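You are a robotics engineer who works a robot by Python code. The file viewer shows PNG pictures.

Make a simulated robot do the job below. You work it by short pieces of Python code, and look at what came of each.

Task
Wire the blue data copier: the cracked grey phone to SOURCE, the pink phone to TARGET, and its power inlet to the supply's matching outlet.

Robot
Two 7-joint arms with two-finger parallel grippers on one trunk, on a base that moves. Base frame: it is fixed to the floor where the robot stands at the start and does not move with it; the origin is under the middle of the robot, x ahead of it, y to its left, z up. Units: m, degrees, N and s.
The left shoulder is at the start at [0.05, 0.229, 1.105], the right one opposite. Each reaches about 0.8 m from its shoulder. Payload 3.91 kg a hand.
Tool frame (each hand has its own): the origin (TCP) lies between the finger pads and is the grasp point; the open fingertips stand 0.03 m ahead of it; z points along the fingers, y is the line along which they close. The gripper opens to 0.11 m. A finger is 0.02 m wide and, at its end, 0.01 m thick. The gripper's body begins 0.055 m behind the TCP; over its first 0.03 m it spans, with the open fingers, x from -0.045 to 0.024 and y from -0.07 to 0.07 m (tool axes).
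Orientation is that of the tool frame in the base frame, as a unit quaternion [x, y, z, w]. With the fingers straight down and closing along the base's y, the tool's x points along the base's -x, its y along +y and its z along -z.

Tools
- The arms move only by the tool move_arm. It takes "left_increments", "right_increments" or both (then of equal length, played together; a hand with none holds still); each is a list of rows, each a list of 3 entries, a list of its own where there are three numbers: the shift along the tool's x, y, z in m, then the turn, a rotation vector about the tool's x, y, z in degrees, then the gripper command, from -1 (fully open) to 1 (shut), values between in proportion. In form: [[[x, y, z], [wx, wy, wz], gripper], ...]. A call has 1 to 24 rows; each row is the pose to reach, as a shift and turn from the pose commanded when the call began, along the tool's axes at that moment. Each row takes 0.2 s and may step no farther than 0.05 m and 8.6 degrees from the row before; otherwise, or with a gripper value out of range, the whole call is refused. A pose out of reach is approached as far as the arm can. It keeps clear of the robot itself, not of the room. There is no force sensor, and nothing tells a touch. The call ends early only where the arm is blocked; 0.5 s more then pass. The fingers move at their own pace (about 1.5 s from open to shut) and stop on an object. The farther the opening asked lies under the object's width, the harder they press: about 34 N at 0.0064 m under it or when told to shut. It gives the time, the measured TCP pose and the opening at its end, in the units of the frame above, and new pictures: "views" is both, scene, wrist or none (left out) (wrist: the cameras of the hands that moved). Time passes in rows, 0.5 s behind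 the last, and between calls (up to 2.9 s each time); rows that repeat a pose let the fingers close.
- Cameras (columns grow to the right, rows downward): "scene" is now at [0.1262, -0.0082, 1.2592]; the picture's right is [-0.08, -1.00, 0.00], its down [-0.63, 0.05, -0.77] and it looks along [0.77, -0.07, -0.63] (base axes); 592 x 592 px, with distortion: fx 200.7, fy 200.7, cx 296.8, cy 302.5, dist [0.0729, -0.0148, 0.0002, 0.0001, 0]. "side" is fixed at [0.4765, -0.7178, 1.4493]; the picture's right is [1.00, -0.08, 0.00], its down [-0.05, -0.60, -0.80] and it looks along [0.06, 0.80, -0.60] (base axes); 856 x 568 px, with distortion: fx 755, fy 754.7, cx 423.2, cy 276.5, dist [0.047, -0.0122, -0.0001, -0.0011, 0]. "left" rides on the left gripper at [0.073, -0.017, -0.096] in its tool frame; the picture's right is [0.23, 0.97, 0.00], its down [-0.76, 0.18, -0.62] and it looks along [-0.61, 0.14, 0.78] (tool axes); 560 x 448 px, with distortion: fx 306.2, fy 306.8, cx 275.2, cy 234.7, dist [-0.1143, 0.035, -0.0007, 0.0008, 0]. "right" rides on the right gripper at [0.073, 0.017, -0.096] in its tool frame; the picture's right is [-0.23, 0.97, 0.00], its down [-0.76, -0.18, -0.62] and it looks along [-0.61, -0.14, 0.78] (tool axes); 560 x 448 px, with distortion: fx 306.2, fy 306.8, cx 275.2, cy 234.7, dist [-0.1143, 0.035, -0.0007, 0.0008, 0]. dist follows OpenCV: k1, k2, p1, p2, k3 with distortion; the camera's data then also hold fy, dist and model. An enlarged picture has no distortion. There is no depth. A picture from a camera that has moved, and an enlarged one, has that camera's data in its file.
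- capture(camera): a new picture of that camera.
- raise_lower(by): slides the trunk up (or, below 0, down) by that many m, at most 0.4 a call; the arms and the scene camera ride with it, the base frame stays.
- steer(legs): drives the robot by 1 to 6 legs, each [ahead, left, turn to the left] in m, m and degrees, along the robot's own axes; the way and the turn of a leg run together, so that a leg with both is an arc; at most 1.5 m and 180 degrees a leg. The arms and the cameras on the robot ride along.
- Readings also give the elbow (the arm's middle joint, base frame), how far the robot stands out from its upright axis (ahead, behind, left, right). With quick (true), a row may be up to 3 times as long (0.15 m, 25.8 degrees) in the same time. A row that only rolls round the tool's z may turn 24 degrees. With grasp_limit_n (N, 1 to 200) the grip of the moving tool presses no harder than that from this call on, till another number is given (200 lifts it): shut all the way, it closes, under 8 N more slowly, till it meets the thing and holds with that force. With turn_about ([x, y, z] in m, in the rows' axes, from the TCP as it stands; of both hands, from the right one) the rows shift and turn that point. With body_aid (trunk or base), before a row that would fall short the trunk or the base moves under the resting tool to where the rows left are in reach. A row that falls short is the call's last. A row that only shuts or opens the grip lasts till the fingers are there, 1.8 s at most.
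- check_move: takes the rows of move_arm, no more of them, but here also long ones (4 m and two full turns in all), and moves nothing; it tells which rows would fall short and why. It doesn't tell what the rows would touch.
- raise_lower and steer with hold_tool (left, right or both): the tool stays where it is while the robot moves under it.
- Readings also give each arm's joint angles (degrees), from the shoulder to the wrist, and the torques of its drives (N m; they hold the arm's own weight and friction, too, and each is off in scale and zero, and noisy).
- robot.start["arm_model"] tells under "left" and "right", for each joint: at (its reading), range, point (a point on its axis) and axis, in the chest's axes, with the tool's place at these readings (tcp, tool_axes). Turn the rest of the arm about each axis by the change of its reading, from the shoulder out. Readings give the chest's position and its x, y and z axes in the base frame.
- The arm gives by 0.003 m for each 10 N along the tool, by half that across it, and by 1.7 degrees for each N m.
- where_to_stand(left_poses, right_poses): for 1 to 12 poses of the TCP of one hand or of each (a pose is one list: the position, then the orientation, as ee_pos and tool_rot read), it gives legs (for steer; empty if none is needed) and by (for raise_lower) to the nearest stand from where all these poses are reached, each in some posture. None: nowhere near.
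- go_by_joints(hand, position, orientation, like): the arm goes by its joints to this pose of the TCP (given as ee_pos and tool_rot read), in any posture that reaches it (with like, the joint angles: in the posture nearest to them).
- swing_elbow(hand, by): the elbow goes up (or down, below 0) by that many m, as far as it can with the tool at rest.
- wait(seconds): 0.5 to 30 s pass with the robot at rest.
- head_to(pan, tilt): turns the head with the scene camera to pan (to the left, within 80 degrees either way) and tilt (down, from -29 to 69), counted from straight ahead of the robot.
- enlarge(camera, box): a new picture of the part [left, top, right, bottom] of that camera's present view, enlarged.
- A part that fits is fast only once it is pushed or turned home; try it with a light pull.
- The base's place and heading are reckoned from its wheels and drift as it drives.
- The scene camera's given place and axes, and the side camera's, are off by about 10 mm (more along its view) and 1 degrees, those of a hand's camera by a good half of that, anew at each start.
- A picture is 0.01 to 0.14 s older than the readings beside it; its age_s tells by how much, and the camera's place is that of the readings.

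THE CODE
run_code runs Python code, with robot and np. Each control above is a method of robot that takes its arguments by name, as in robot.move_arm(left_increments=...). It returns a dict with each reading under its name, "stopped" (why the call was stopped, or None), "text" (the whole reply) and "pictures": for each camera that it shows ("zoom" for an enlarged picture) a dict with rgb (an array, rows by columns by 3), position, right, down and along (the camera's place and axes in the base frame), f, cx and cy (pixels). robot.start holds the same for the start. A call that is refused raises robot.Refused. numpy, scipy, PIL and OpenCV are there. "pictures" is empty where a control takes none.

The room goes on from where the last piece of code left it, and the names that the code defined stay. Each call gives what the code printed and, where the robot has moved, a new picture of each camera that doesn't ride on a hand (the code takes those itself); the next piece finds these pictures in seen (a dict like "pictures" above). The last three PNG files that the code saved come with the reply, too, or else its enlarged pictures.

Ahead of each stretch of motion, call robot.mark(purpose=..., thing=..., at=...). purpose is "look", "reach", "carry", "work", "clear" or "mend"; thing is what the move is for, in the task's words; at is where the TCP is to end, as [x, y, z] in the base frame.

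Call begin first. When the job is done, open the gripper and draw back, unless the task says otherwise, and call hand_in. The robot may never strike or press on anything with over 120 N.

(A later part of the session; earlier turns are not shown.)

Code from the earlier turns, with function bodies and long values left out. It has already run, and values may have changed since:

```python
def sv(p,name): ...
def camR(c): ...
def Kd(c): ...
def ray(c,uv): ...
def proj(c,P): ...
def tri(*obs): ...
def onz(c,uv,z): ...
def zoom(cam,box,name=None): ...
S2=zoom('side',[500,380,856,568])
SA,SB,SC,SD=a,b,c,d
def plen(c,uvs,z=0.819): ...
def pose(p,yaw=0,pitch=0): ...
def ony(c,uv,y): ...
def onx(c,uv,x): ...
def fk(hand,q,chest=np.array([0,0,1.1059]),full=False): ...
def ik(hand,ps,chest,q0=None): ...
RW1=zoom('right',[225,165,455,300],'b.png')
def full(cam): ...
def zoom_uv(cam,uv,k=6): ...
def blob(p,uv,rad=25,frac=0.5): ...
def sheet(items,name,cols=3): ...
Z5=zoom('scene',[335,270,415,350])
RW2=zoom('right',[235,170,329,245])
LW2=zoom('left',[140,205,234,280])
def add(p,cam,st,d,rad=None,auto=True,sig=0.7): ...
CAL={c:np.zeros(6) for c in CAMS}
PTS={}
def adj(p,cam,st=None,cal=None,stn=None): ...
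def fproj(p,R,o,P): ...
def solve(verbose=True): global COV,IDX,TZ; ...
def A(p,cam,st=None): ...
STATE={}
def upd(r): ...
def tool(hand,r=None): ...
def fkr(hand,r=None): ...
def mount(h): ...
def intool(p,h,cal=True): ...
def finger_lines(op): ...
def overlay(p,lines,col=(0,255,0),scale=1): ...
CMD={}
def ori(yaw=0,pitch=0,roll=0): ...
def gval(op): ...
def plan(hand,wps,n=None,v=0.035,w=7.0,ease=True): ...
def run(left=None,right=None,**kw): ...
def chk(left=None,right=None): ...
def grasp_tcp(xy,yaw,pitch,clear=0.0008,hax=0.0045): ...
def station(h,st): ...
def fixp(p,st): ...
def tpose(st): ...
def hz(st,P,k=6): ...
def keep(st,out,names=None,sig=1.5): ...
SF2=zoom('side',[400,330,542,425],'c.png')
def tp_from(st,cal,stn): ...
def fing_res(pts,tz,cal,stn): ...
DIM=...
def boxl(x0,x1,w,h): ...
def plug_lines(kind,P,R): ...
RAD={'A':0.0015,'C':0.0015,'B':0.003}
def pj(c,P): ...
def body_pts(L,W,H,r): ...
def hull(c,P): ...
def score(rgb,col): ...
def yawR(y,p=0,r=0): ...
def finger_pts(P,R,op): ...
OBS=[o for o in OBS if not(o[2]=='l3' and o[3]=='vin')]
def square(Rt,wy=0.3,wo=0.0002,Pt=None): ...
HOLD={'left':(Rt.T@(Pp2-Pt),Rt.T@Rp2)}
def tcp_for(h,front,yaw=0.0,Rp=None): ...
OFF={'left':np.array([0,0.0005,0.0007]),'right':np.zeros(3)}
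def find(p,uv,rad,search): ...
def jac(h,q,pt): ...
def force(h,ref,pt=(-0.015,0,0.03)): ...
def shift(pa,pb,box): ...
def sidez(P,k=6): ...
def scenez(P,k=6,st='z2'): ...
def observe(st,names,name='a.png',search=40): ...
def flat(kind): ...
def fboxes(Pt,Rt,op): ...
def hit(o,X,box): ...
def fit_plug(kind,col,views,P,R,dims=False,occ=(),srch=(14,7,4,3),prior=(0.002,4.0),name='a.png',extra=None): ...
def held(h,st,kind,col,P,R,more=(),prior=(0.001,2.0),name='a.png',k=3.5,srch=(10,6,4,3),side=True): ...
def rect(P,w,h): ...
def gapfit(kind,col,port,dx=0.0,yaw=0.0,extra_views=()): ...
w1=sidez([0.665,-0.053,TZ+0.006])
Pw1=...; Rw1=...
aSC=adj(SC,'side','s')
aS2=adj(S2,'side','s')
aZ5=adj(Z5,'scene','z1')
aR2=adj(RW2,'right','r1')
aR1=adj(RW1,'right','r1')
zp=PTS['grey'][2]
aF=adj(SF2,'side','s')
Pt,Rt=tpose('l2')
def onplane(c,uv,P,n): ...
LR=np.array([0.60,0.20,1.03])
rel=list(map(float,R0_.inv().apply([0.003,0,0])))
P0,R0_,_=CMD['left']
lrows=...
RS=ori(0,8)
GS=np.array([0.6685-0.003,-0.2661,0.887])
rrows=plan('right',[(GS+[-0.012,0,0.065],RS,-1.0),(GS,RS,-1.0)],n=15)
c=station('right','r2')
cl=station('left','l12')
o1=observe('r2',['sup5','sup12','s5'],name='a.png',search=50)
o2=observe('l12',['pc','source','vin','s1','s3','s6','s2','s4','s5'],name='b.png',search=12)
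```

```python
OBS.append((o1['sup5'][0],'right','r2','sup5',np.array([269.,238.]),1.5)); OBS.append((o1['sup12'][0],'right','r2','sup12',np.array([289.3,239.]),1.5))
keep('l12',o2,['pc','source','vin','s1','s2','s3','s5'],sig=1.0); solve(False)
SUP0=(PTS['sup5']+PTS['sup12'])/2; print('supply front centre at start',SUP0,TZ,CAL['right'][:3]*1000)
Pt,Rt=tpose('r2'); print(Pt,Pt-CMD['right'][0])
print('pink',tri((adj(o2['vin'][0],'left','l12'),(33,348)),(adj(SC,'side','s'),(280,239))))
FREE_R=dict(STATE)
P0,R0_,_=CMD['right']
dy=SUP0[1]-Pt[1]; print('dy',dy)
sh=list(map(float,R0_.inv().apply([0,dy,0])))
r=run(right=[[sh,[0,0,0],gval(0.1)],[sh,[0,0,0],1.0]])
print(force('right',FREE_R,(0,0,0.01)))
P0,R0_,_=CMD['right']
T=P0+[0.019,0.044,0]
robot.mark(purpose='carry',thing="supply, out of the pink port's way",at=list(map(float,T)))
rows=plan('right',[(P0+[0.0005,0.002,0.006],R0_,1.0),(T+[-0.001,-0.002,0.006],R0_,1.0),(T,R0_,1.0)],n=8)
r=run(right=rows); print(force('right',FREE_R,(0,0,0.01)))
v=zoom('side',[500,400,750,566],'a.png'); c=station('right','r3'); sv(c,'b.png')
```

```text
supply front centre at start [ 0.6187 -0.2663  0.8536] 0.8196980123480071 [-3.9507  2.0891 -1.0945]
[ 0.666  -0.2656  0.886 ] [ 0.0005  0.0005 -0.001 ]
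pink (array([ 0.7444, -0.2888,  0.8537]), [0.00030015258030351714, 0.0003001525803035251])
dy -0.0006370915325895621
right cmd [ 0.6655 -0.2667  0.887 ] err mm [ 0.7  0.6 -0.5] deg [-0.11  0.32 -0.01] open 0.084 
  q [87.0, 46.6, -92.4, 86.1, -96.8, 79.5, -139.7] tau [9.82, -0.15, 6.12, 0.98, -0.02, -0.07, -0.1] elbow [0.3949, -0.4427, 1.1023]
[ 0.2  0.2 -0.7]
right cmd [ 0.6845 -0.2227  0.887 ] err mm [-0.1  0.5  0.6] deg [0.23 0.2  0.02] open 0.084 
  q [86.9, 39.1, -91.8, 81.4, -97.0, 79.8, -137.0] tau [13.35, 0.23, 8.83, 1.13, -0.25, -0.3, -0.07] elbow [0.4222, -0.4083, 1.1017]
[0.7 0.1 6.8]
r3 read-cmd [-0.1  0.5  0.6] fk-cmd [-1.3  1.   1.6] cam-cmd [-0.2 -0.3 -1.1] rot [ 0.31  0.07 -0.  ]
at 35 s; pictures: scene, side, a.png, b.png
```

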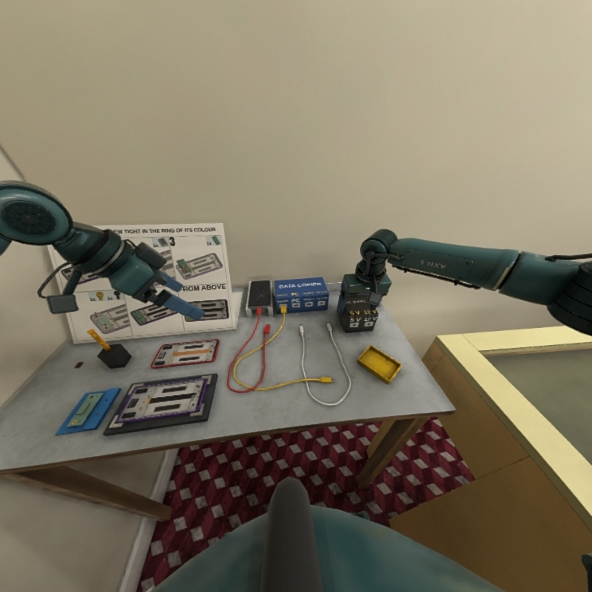

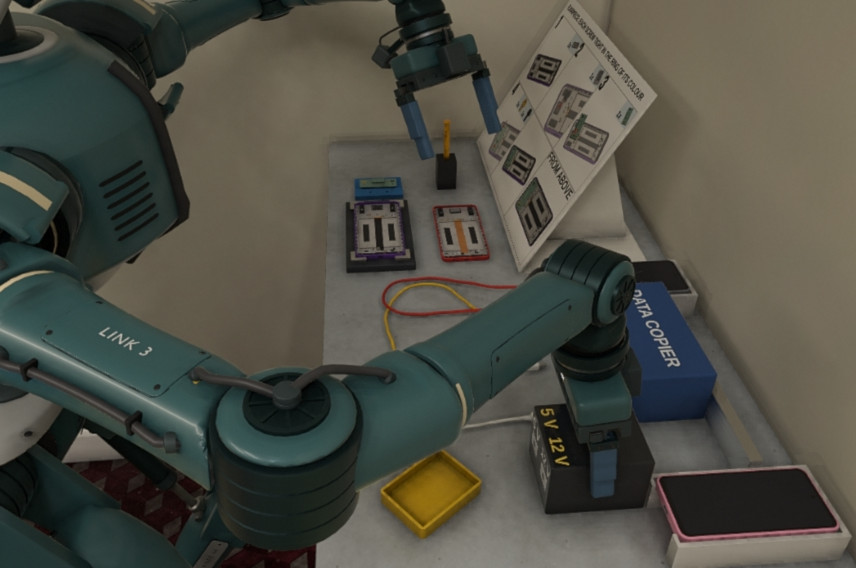

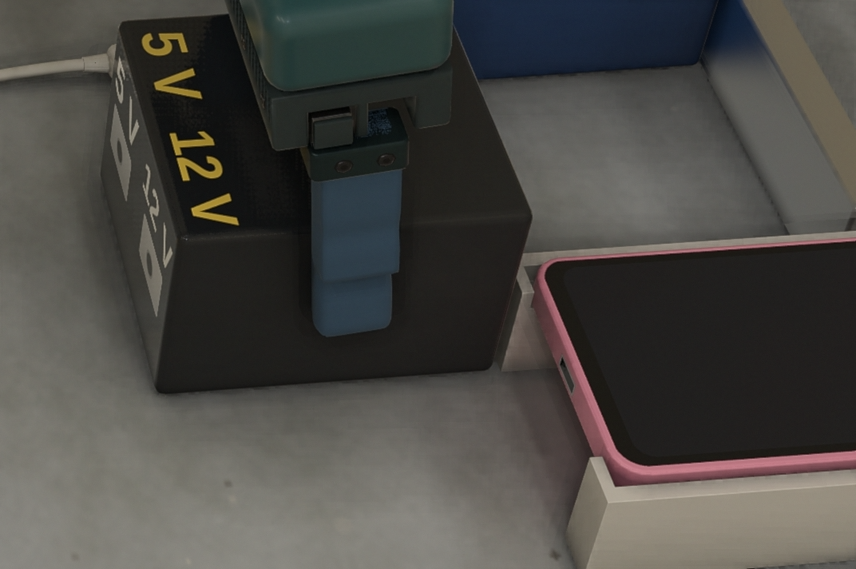

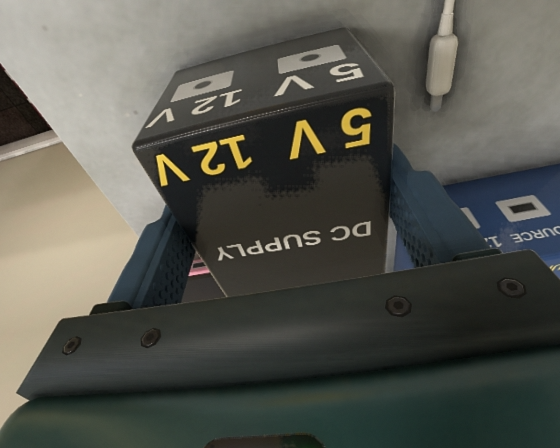

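```python
P0,R0_,_=CMD['right']
robot.mark(purpose='clear',thing="supply",at=list(map(float,P0+[0,0,0.04])))
dn=list(map(float,R0_.inv().apply([0,0,-0.0015])))
r=run(right=[[dn,[0,0,0],1.0],[dn,[0,0,0],gval(0.098)]]); print(force('right',FREE_R,(0,0,0.01)))
OFF['right']=np.array([0.0003,0.0004,-0.0006])
xy=(Pw1+Rw1@[-0.0155,0,0])[:2]
G,RG=grasp_tcp(xy,1.0,8,clear=0.0009,hax=0.00525); G=G-OFF['right']; print(G)
P0,R0_,_=CMD['right']
rows=plan('right',[(P0+[-0.002,0.001,0.038],R0_,gval(0.098)),(np.array([0.672,-0.185,0.938]),R0_,gval(0.075)),(G+[0,-0.012,0.05],RG,gval(0.026)),(G+[0,0,0.022],RG,gval(0.024)),(G,RG,gval(0.024))],v=0.025)
print(len(rows)); chk(right=rows)
robot.mark(purpose='reach',thing="white power lead's first plug",at=list(map(float,G)))
r=run(right=rows)
c=station('right','r4'); sv(c,'b.png')
o1=observe('r4',['pc','source','vin','s1','s3','s2','s5'],name='a.png',search=30)
```

```text
right cmd [ 0.6845 -0.2227  0.8855] err mm [-2.  -0.4  1.3] deg [-0.   -0.02  0.  ] open 0.098 
  q [86.7, 39.0, -92.0, 81.3, -97.4, 79.7, -136.8] tau [10.23, -0.33, 5.92, 0.72, -0.12, -0.14, -0.09] elbow [0.4221, -0.4102, 1.0981]
[ 0.9  0.1 -1. ]
[ 0.6571 -0.0546  0.8523]
13
every row is in reach
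right cmd [ 0.6571 -0.0546  0.8523] err mm [-1.6  0.7  2.6] deg [ 0.07  0.09 -0.31] open 0.024 
  q [84.3, 17.8, -94.8, 78.6, -101.1, 78.7, -118.4] tau [10.42, -0.1, 5.74, 0.9, -0.12, -0.13, -0.15] elbow [0.4697, -0.3039, 1.0829]
r4 read-cmd [-1.6  0.7  2.6] fk-cmd [-2.5  0.2  3.2] cam-cmd [-1.5  0.5  1.4] rot [ 0.01  0.1  -0.24]
pc pred-found mm [ 2.61 10.18] 40178
source pred-found mm [ 4.09 10.43] 35703
vin pred-found mm [3.89 6.59] 4070
s1 pred-found mm [-0.54  0.74] 447
s3 pred-found mm [-0.02  1.16] 2322
s2 pred-found mm [-1.36  0.63] 350
s5 not in view
at 40 s; pictures: scene, side, b.png, a.png
```

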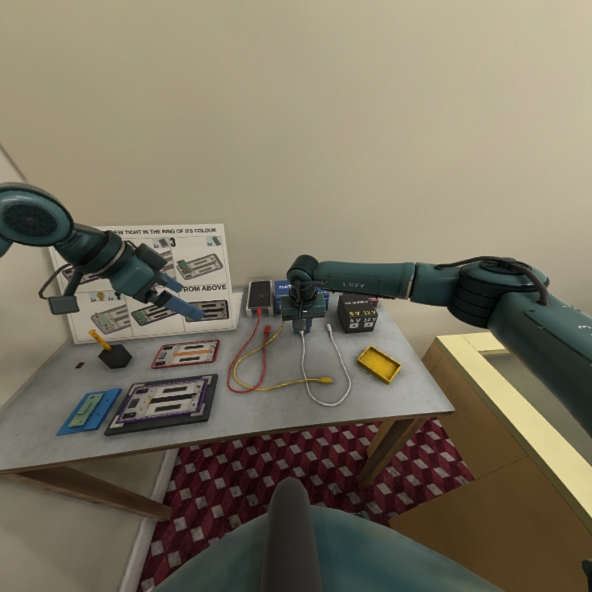

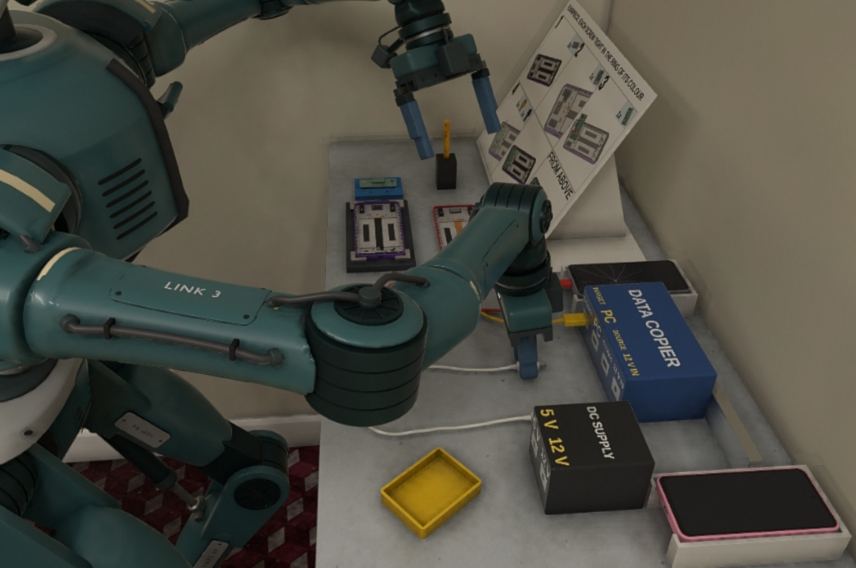

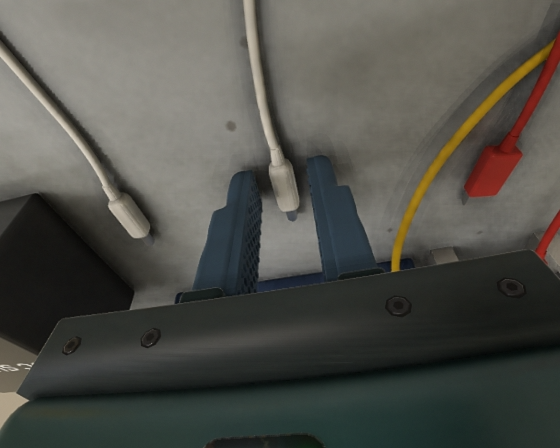

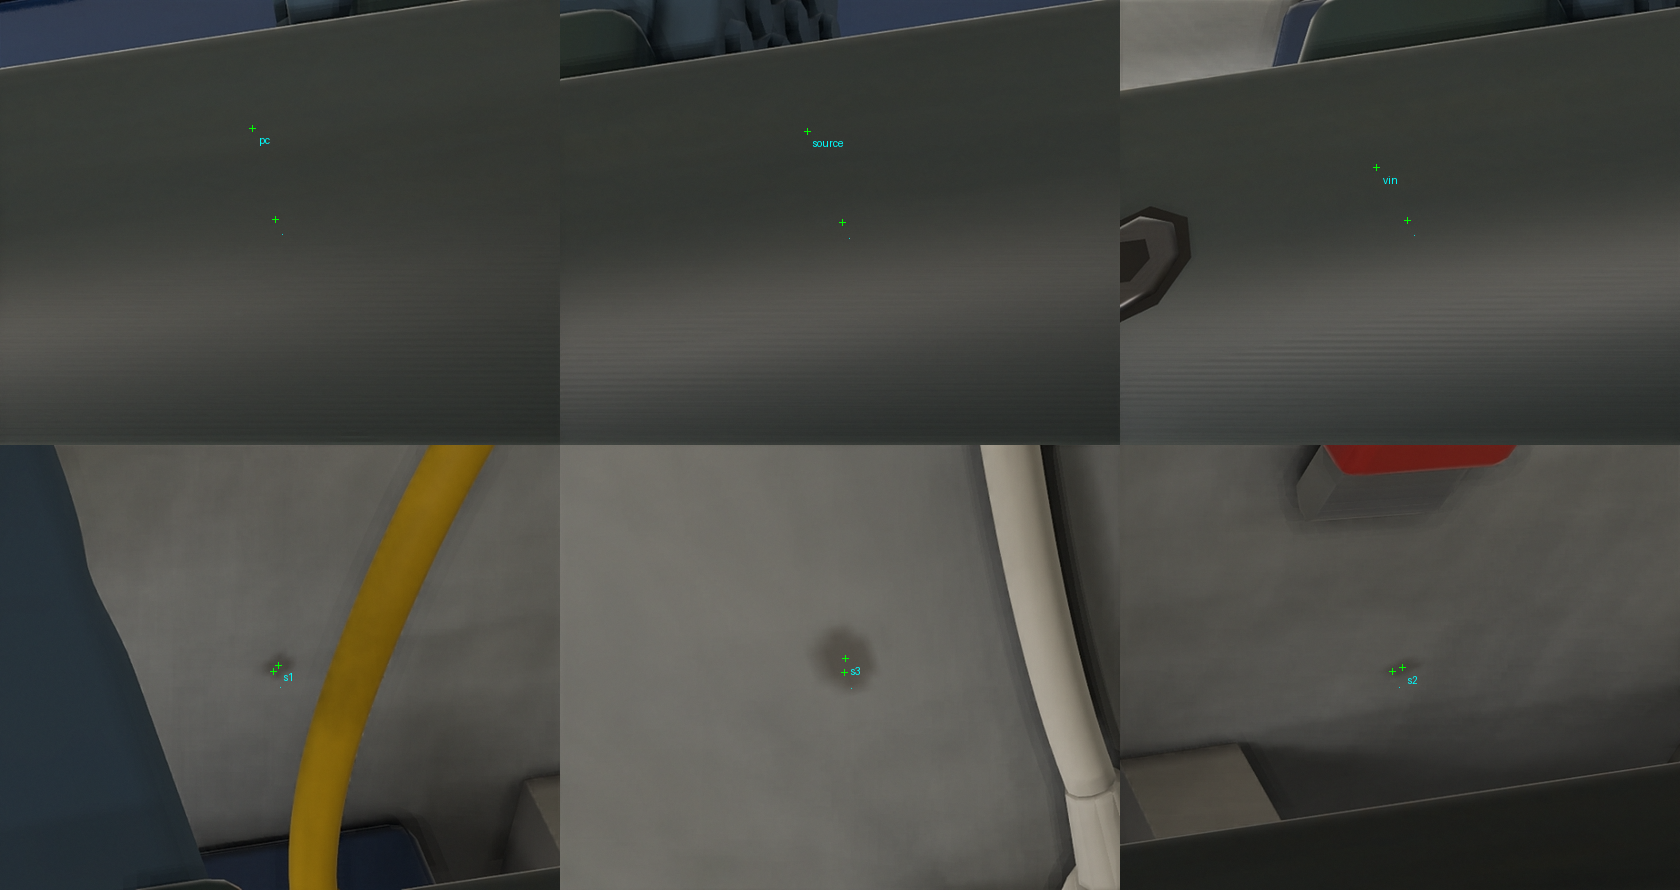

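```python
keep('r4',o1,['s1','s3','s2'])
pf=hz('r4',Pw1+Rw1@[-0.014,0,0],3.2)
solve(False); Pt,Rt=tpose('r4'); OFF['right']=Pt-CMD['right'][0]; print('OFF',OFF['right'],TZ,CAL['right'][:3]*1000,np.degrees(CAL['right'][3:]))
vL=adj(hz('l12',Pw1,6),'left','l12')
Pw1b,Rw1b,_=fit_plug('B','white',[adj(pf,'right','r4'),vL,w1],Pw1,yawR(1),occ=fboxes(Pt,Rt,0.024)[:0],extra=flat('B'),name='a.png')
print(Rt.T@(Pw1b-Pt))
sheet([overlay(intool(pf,'right'),finger_lines(0.024))],'b.png')
```

```text
OFF [-0.0011  0.0001  0.0024] 0.8197058383671556 [-3.8138  2.1929 -0.8624] [-1.3183  0.0539 -0.2673]
front [ 0.6766 -0.0539  0.8256] yaw,nose-down,roll [1.28 0.27 0.04] dims [0.028  0.0105 0.0105 0.0037] sd [0.1  0.06 0.09] [0.29 0.49 0.2 ] med px 0.75 [118, 19, 114]
[-0.0164  0.0004  0.0316]
at 40 s; pictures: b.png
```

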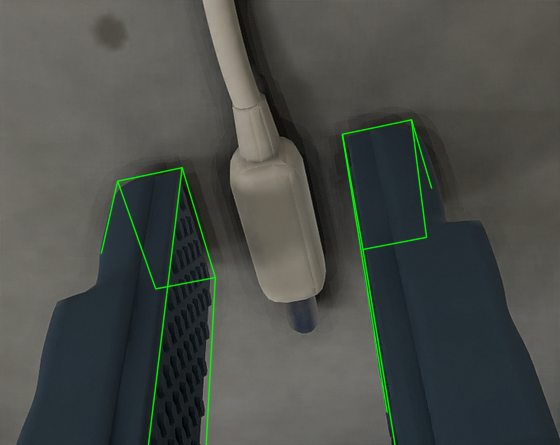

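```python
xy=(Pw1b+Rw1b@[-0.0152,0,0])[:2]
G,RG=grasp_tcp(xy,1.3,8,clear=0.0006,hax=0.00525); G=G-OFF['right']
rows=plan('right',[(G,RG,gval(0.020))],n=1); rows+=[rows[-1],[rows[-1][0],rows[-1][1],1.0]]
r=run(right=rows)
c=station('right','r5')
o1=observe('r5',['s1','s3','s2'],name='b.png',search=30); keep('r5',o1); solve(False)
vL=adj(hz('l12',Pw1,6),'left','l12')
Pq,Rq,HOLD['right'],vs=held('right','r5','B','white',Pw1b,Rw1b,more=[vL],name='c.png')
```

```text
right cmd [ 0.6588 -0.0544  0.849 ] err mm [-0.6  0.5  2.5] deg [0.02 0.09 0.08] open 0.01 
  q [84.0, 17.4, -94.9, 77.7, -101.2, 78.3, -119.4] tau [10.84, -0.01, 5.65, 1.07, -0.12, -0.08, -0.1] elbow [0.4704, -0.3023, 1.0809]
r5 read-cmd [-0.6  0.5  2.5] fk-cmd [-1.9  0.9  3.3] cam-cmd [-0.2 -0.4  0.7] rot [-0.02  0.11  0.06]
s1 pred-found mm [ 0.29 -0.13] 450
s3 pred-found mm [ 0.48 -0.  ] 2406
s2 pred-found mm [-0.13 -0.09] 346
front [ 0.6767 -0.0534  0.8253] yaw,nose-down,roll [ 1.43  0.49 -0.  ] dims [0.028  0.0105 0.0105 0.0037] sd [0.11 0.13 0.26] [0.3  0.71 0.3 ] med px 0.49 [27, 18, 15]
in tool [-0.0149  0.      0.0279] pitch 8.38 tool-cmd [-0.7  0.6  1.9]
at 41 s; pictures: scene, side, b.png
```

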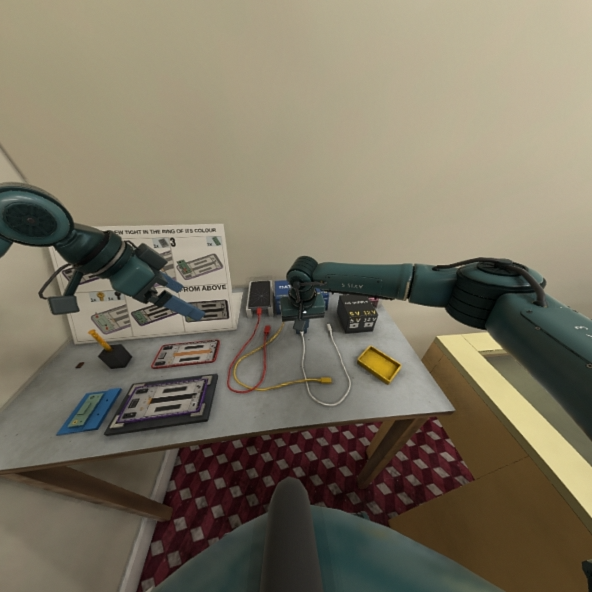

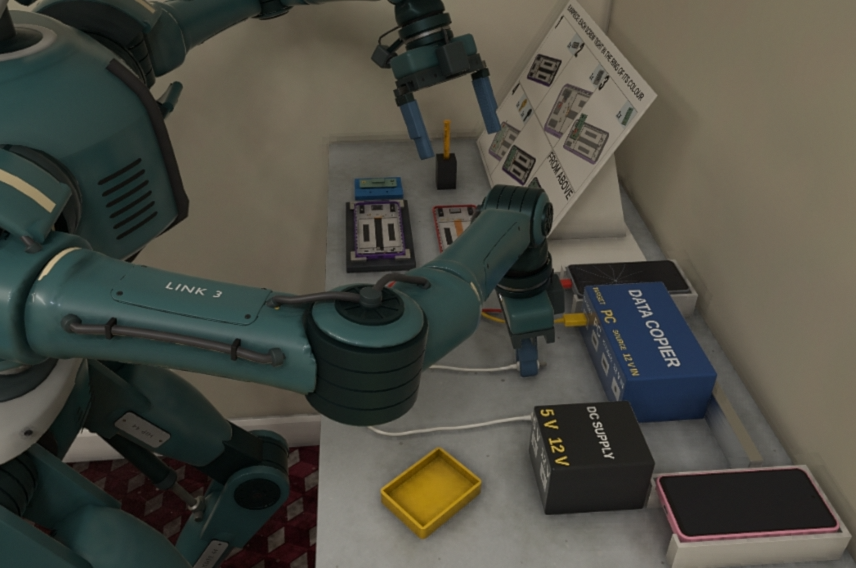

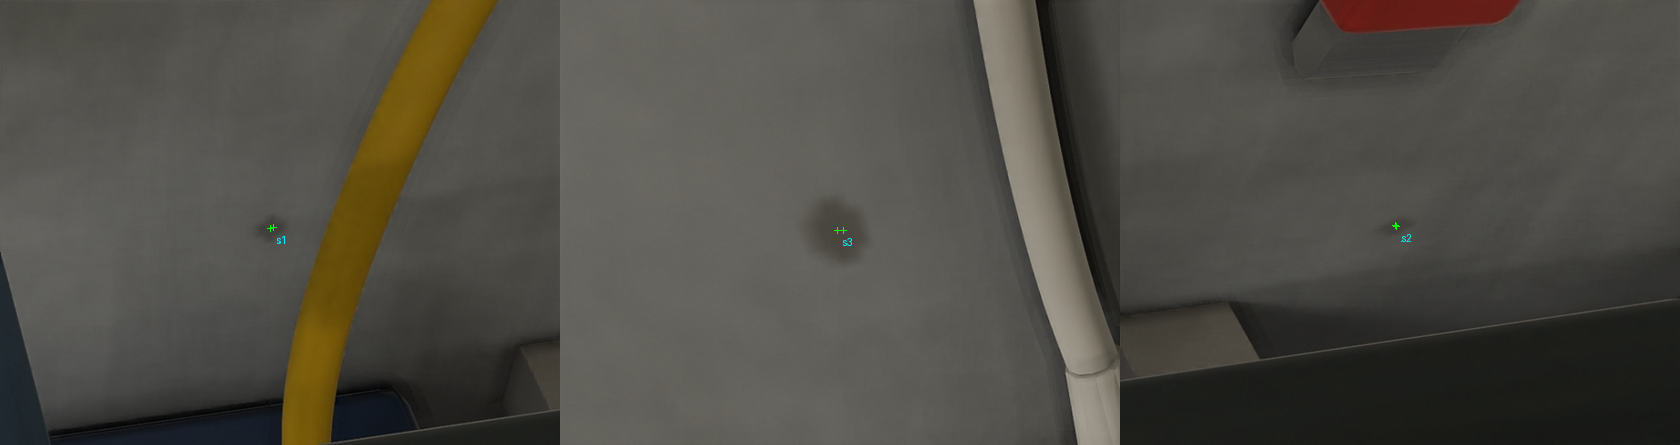

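```python
_sheet=sheet
def sheet(items,name,cols=3):
    w=max((it[0] if isinstance(it,tuple) else it)['rgb'].shape[1] for it in items)
    _sheet(items,name,min(cols,1800//w))
OFF['right']=np.array([-0.0008,0.0004,0.002])
T,RT=tcp_for('right',PTS['vin']-[DIM['B'][3]+0.008,0,0]); T=T-OFF['right']
P0,R0_,_=CMD['right']
rows=plan('right',[(P0+[0.006,-0.006,0.018],R0_,1.0),(T+[-0.012,0.008,0],RT,1.0),(T,RT,1.0)],n=9)
robot.mark(purpose='carry',thing="white power plug to the copier's 12 V IN",at=list(map(float,T)))
r=run(right=rows); FREE=r
c=station('right','r6'); sv(c,'c.png')
o1=observe('r6',['source','pc','s1','s3','s5'],name='b.png',search=30)
```

```text
right cmd [ 0.7081 -0.129   0.8773] err mm [0.6 0.1 1.4] deg [0.12 0.   0.09] open 0.01 
  q [86.2, 23.1, -92.9, 69.9, -98.0, 79.1, -132.1] tau [11.28, -0.27, 5.71, 1.08, -0.16, -0.14, -0.06] elbow [0.4606, -0.3335, 1.096]
r6 read-cmd [0.6 0.1 1.4] fk-cmd [-1.5  0.   1.5] cam-cmd [ 0.1 -0.1 -1. ] rot [0.01 0.03 0.03]
source pred-found mm [1.47 0.14] 7040
pc pred-found mm [1.6  0.48] 6849
s1 pred-found mm [1.48 0.36] 675
s3 not in view
s5 not in view
at 43 s; pictures: scene, side, c.png, b.png
```

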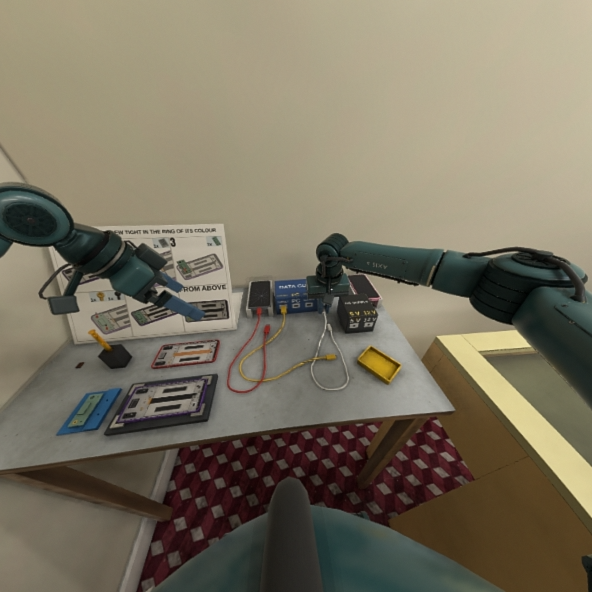

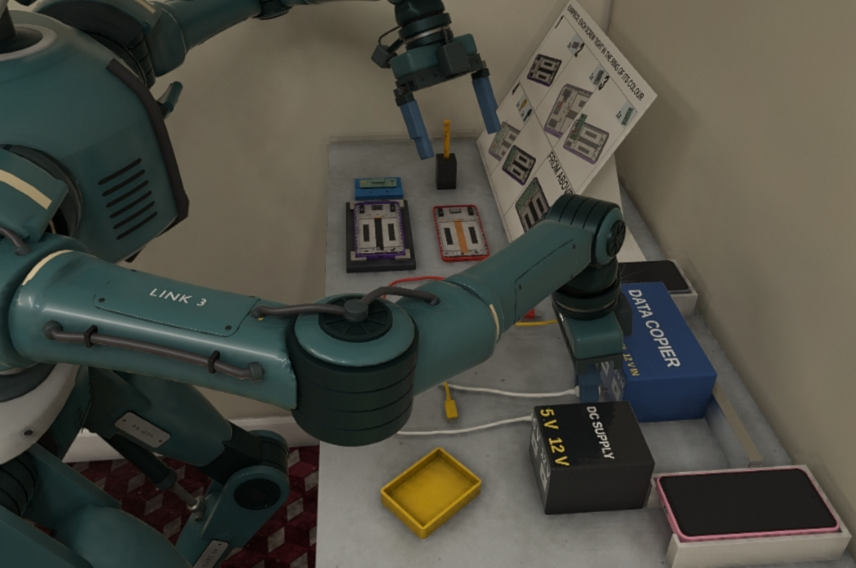

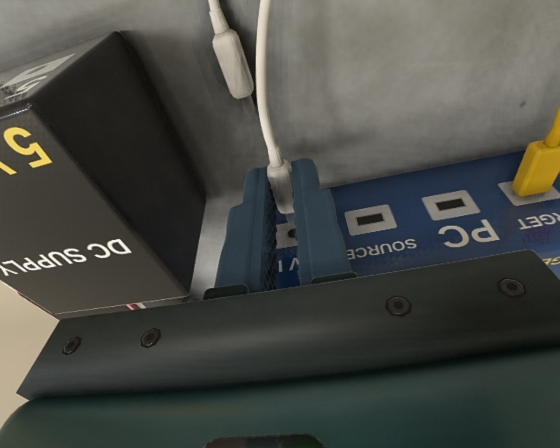

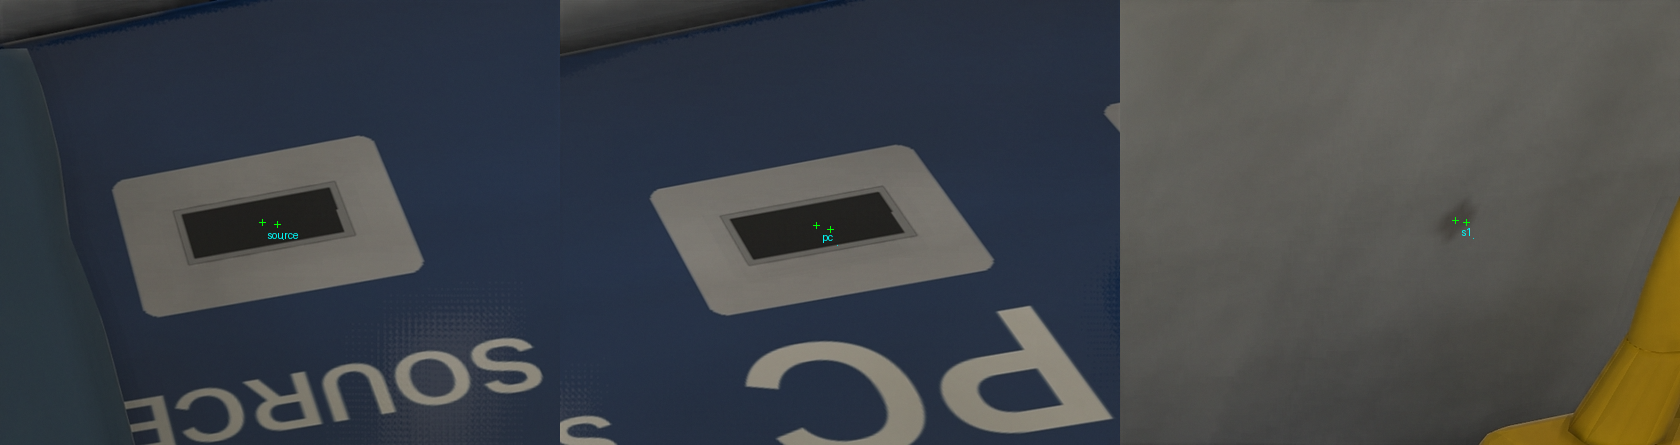

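```python
keep('r6',o1); solve(False)
Pt,Rt=tpose('r6'); t,M=HOLD['right']
vL=adj(hz('l12',PTS['vin']-[0.02,0,0],6),'left','l12')
Pq,Rq,H2,vs=held('right','r6','B','white',Pt+Rt@t,Rt@M,more=[vL],prior=(0.0007,1.5),k=5,name='b.png')
print('pred',Pt+Rt@t,'tip-port',(Pq+Rq@[DIM['B'][3],0,0]-PTS['vin'])*1000)
def circ(P,r):
    c=[P+np.array([0,r*np.cos(a),r*np.sin(a)]) for a in np.linspace(0,2*np.pi,17)]; return [(c[i],c[i+1]) for i in range(16)]
sheet([overlay(v,circ(PTS['vin'],0.0033)) for v in vs],'a.png',2)
```

```text
front [ 0.7269 -0.1279  0.8529] yaw,nose-down,roll [-0.01 -0.44  0.03] dims [0.028  0.0105 0.0105 0.0037] sd [0.12 0.12 0.22] [0.29 0.57 0.26] med px 0.56 [42, 13, 13]
in tool [-0.0148  0.0001  0.0276] pitch 7.93 tool-cmd [0.1 1.  0.8]
pred [ 0.7271 -0.128   0.8526] tip-port [-7.268   0.8229 -0.7646]
at 43 s; pictures: b.png, a.png
```

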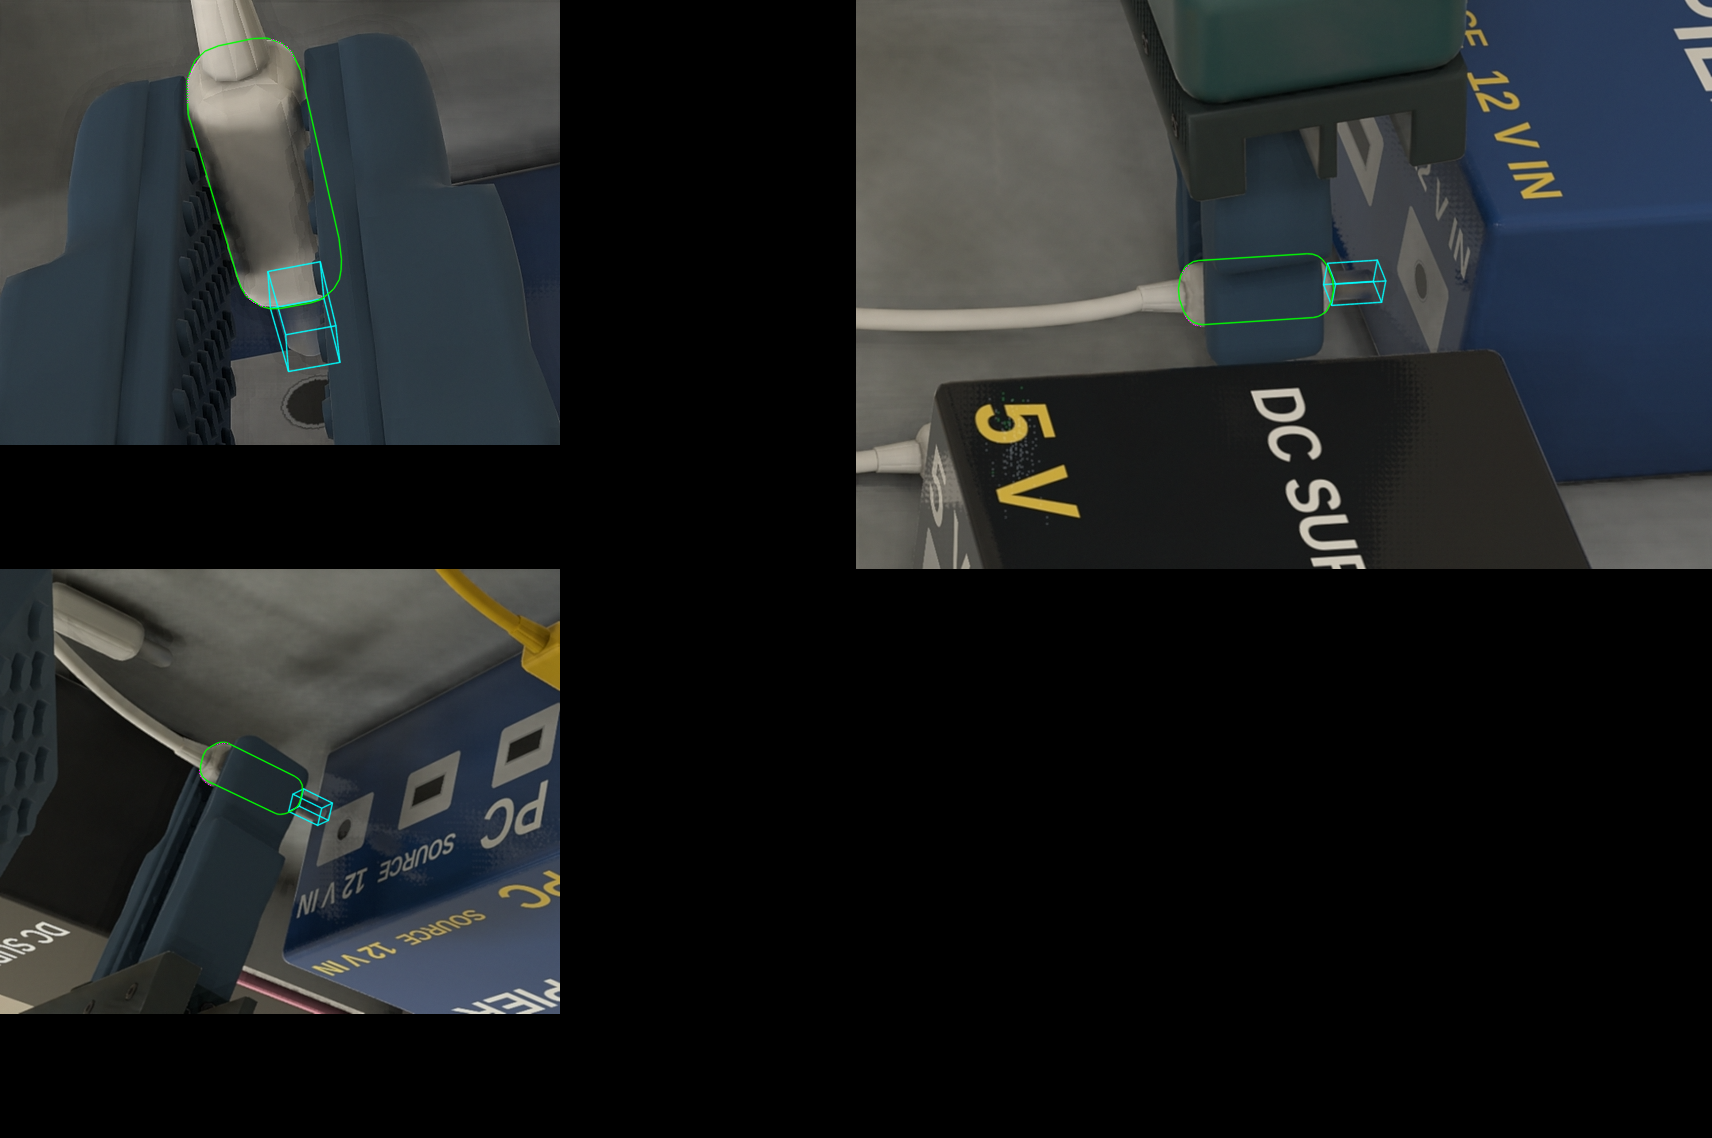

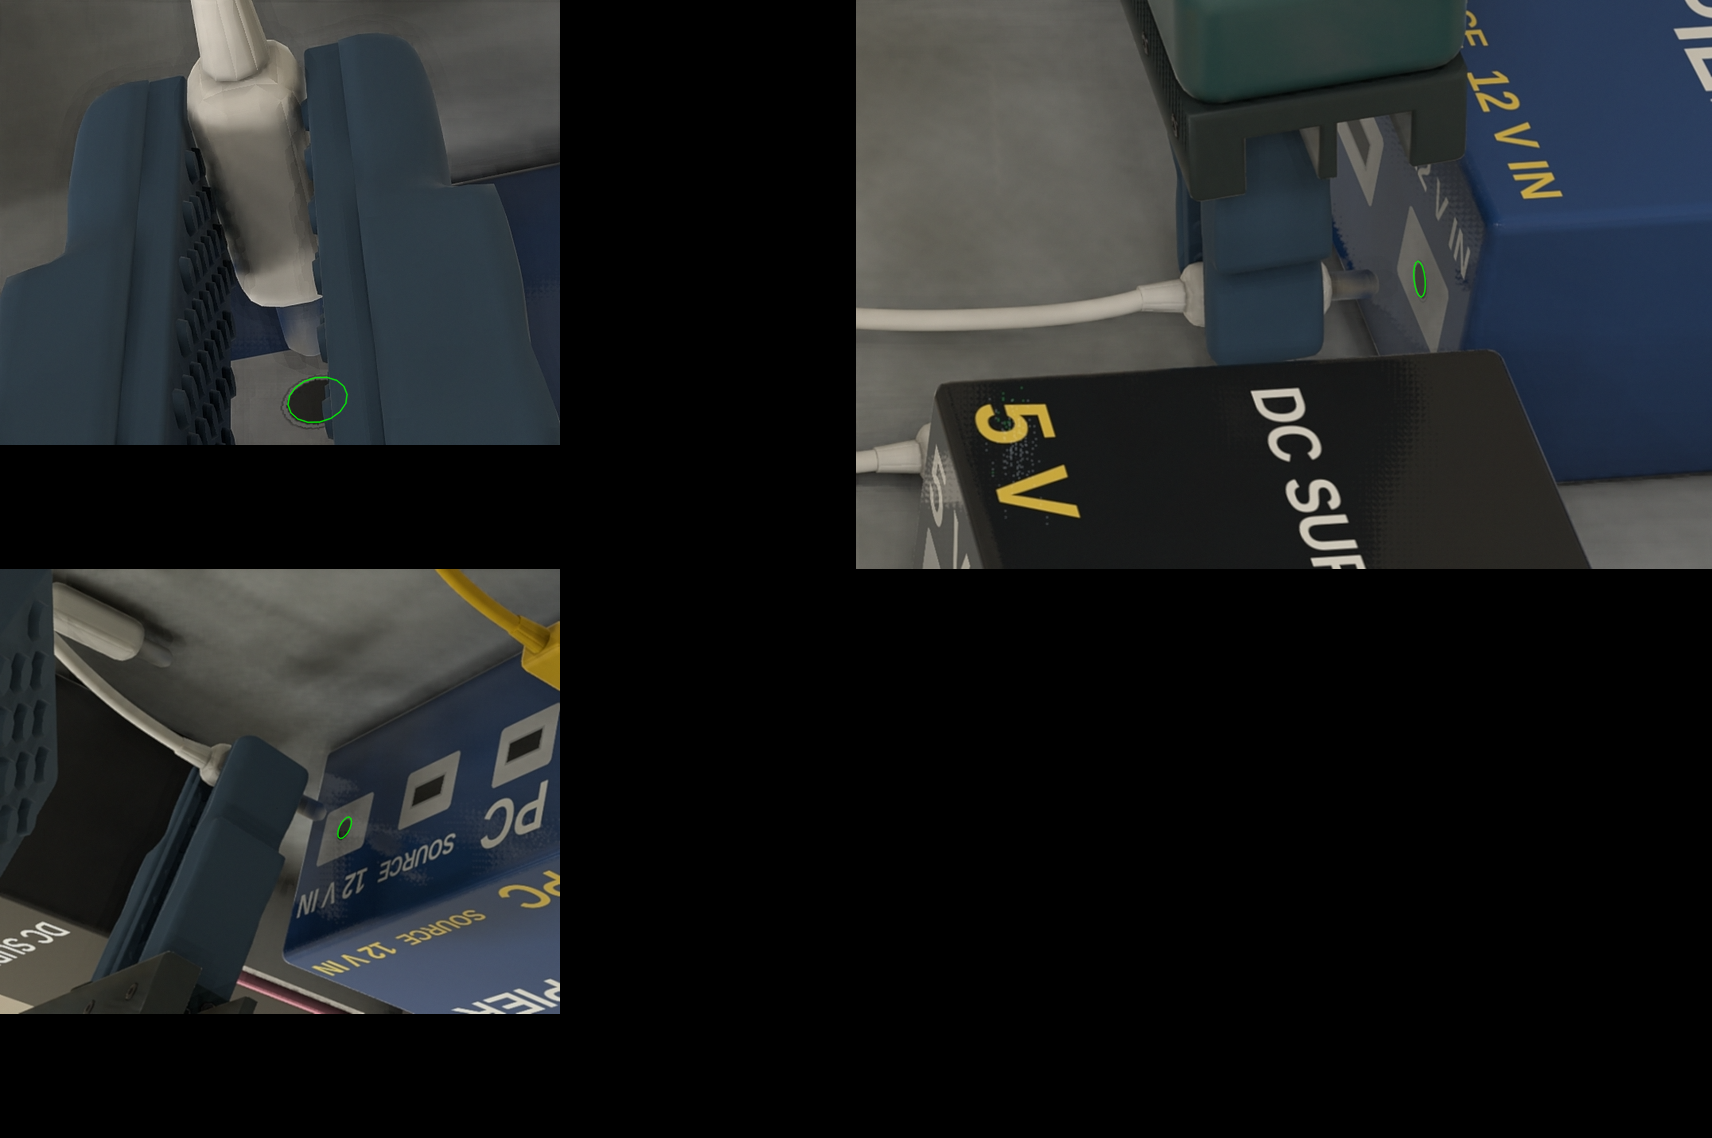

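```python
HOLD['right']=H2; HAND='right'
P0,R0_,_=CMD['right']; PRE=P0.copy()
a=P0+[0.005,-0.0009,0.0008]; b=P0+[0.0205,-0.0009,0.0009]
box=[545,335,687,430]; pb=zoom('side',box)
robot.mark(purpose='work',thing="push the white plug into the copier's 12 V IN",at=list(map(float,b)))
r=run(right=plan('right',[(a,R0_,1.0),(b,R0_,1.0)],n=7)); print('F',force('right',FREE))
p2=zoom('side',box); print('copier',shift(pb,p2,(640,60,760,230)))
print('front-port mm',gapfit('B','white',PTS['vin'],dx=-0.0005))
sheet([p2,hz('l12',PTS['vin']-[0.01,0,0],6)],'b.png',2)
```

```text
right cmd [ 0.7286 -0.1299  0.8782] err mm [-4.9  0.4  0.7] deg [-0.11  0.81  0.08] open 0.01 
  q [86.1, 20.1, -92.4, 63.0, -96.9, 79.6, -136.3] tau [12.97, -0.11, 5.92, -0.38, -1.26, -1.33, -0.11] elbow [0.4655, -0.3207, 1.0948]
F [ 7.8  0.3 -1.2]
copier (array([ 0.6469, -0.0206], dtype=float32), 0.9997221644499287)
front [ 0.7427 -0.1289  0.8536] yaw,nose-down,roll [ 0.26 -0.32 -0.  ] dims [0.028  0.0105 0.0105 0.0037] sd [0.22 0.34 0.34] [0.7  0.81 0.74] med px 0.24 [12]
front-port mm -0.96
at 45 s; pictures: scene, side, b.png
```

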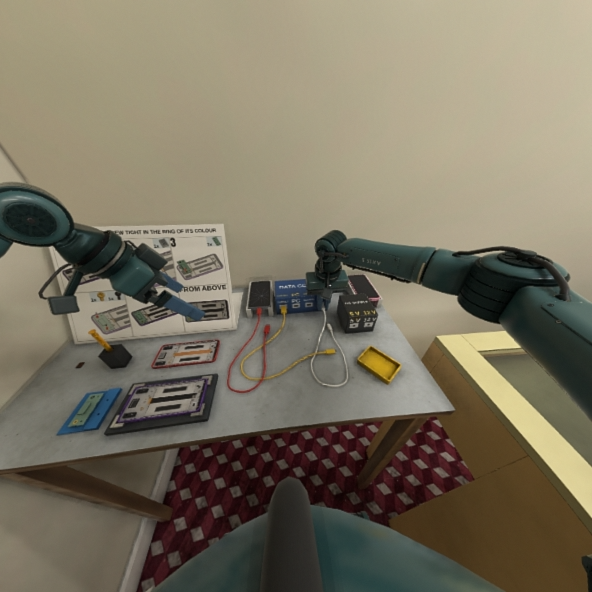

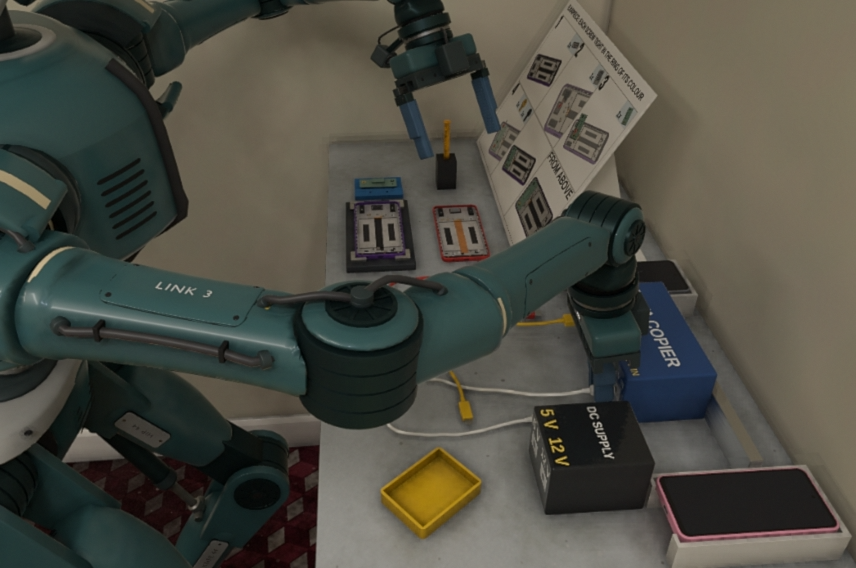

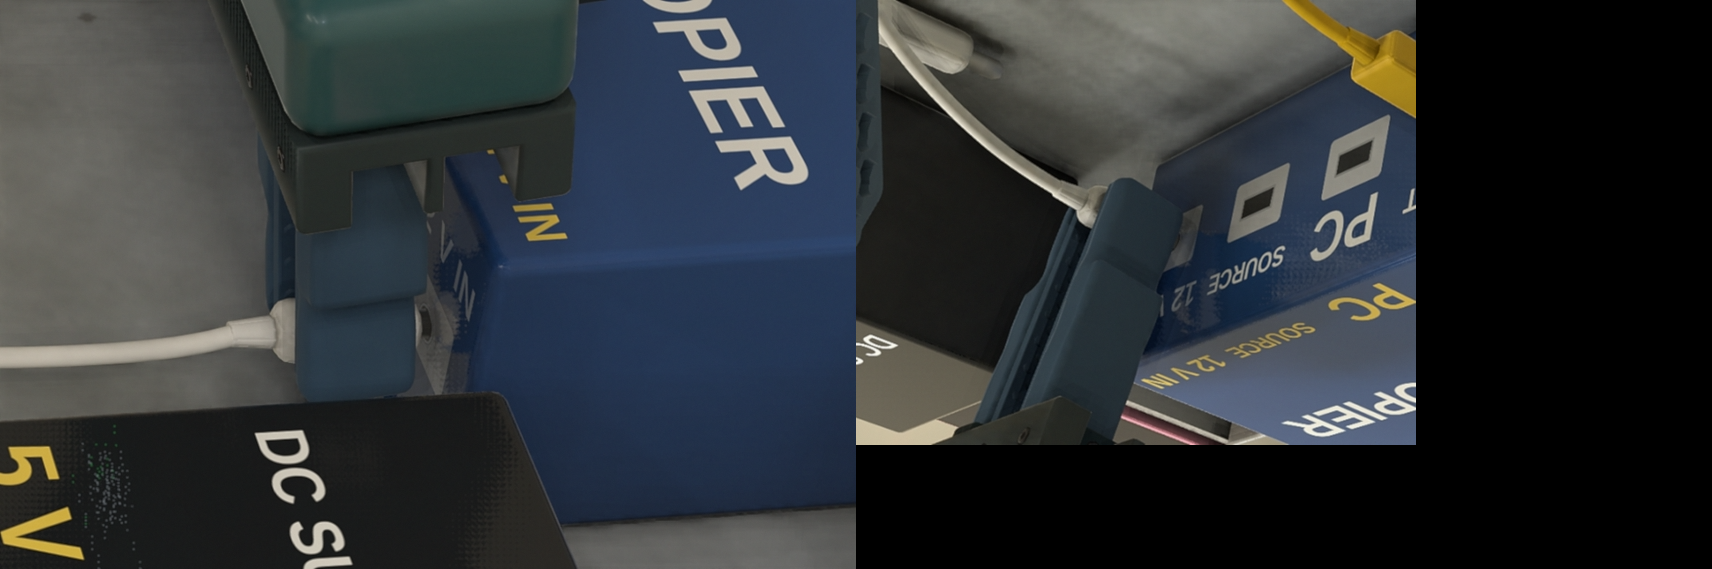

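```python
P0,R0_,_=CMD['right']
r=run(right=plan('right',[(P0+[0.0055,0,0.0003],R0_,1.0)],n=3)); print('F',force('right',FREE))
p3=zoom('side',box); print('copier',shift(pb,p3,(640,60,760,230)),'plug',shift(p2,p3,(215,300,290,370)))
print('front-port mm',gapfit('B','white',PTS['vin']))
sheet([p3,hz('l12',PTS['vin']-[0.01,0,0],6)],'b.png',2)
```

```text
right cmd [ 0.7341 -0.1299  0.8785] err mm [-8.1  0.5  2. ] deg [-0.22  1.38  0.07] open 0.01 
  q [86.1, 19.1, -92.4, 60.8, -96.4, 80.1, -137.6] tau [14.32, -0.17, 7.04, -1.08, -2.1, -2.9, -0.07] elbow [0.4663, -0.3109, 1.0908]
F [15.8  2.1 -1.8]
copier (array([ 0.6861, -0.0234], dtype=float32), 0.9996714143815949) plug (array([ 9.2805, -1.7362], dtype=float32), 0.9889834915813626)
front [ 0.7444 -0.1289  0.8537] yaw,nose-down,roll [ 0.18 -0.16  0.01] dims [0.028  0.0105 0.0105 0.0037] sd [0.21 0.28 0.28] [0.7  0.67 0.68] med px 0.23 [13]
front-port mm 0.77
at 46 s; pictures: scene, side, b.png
```

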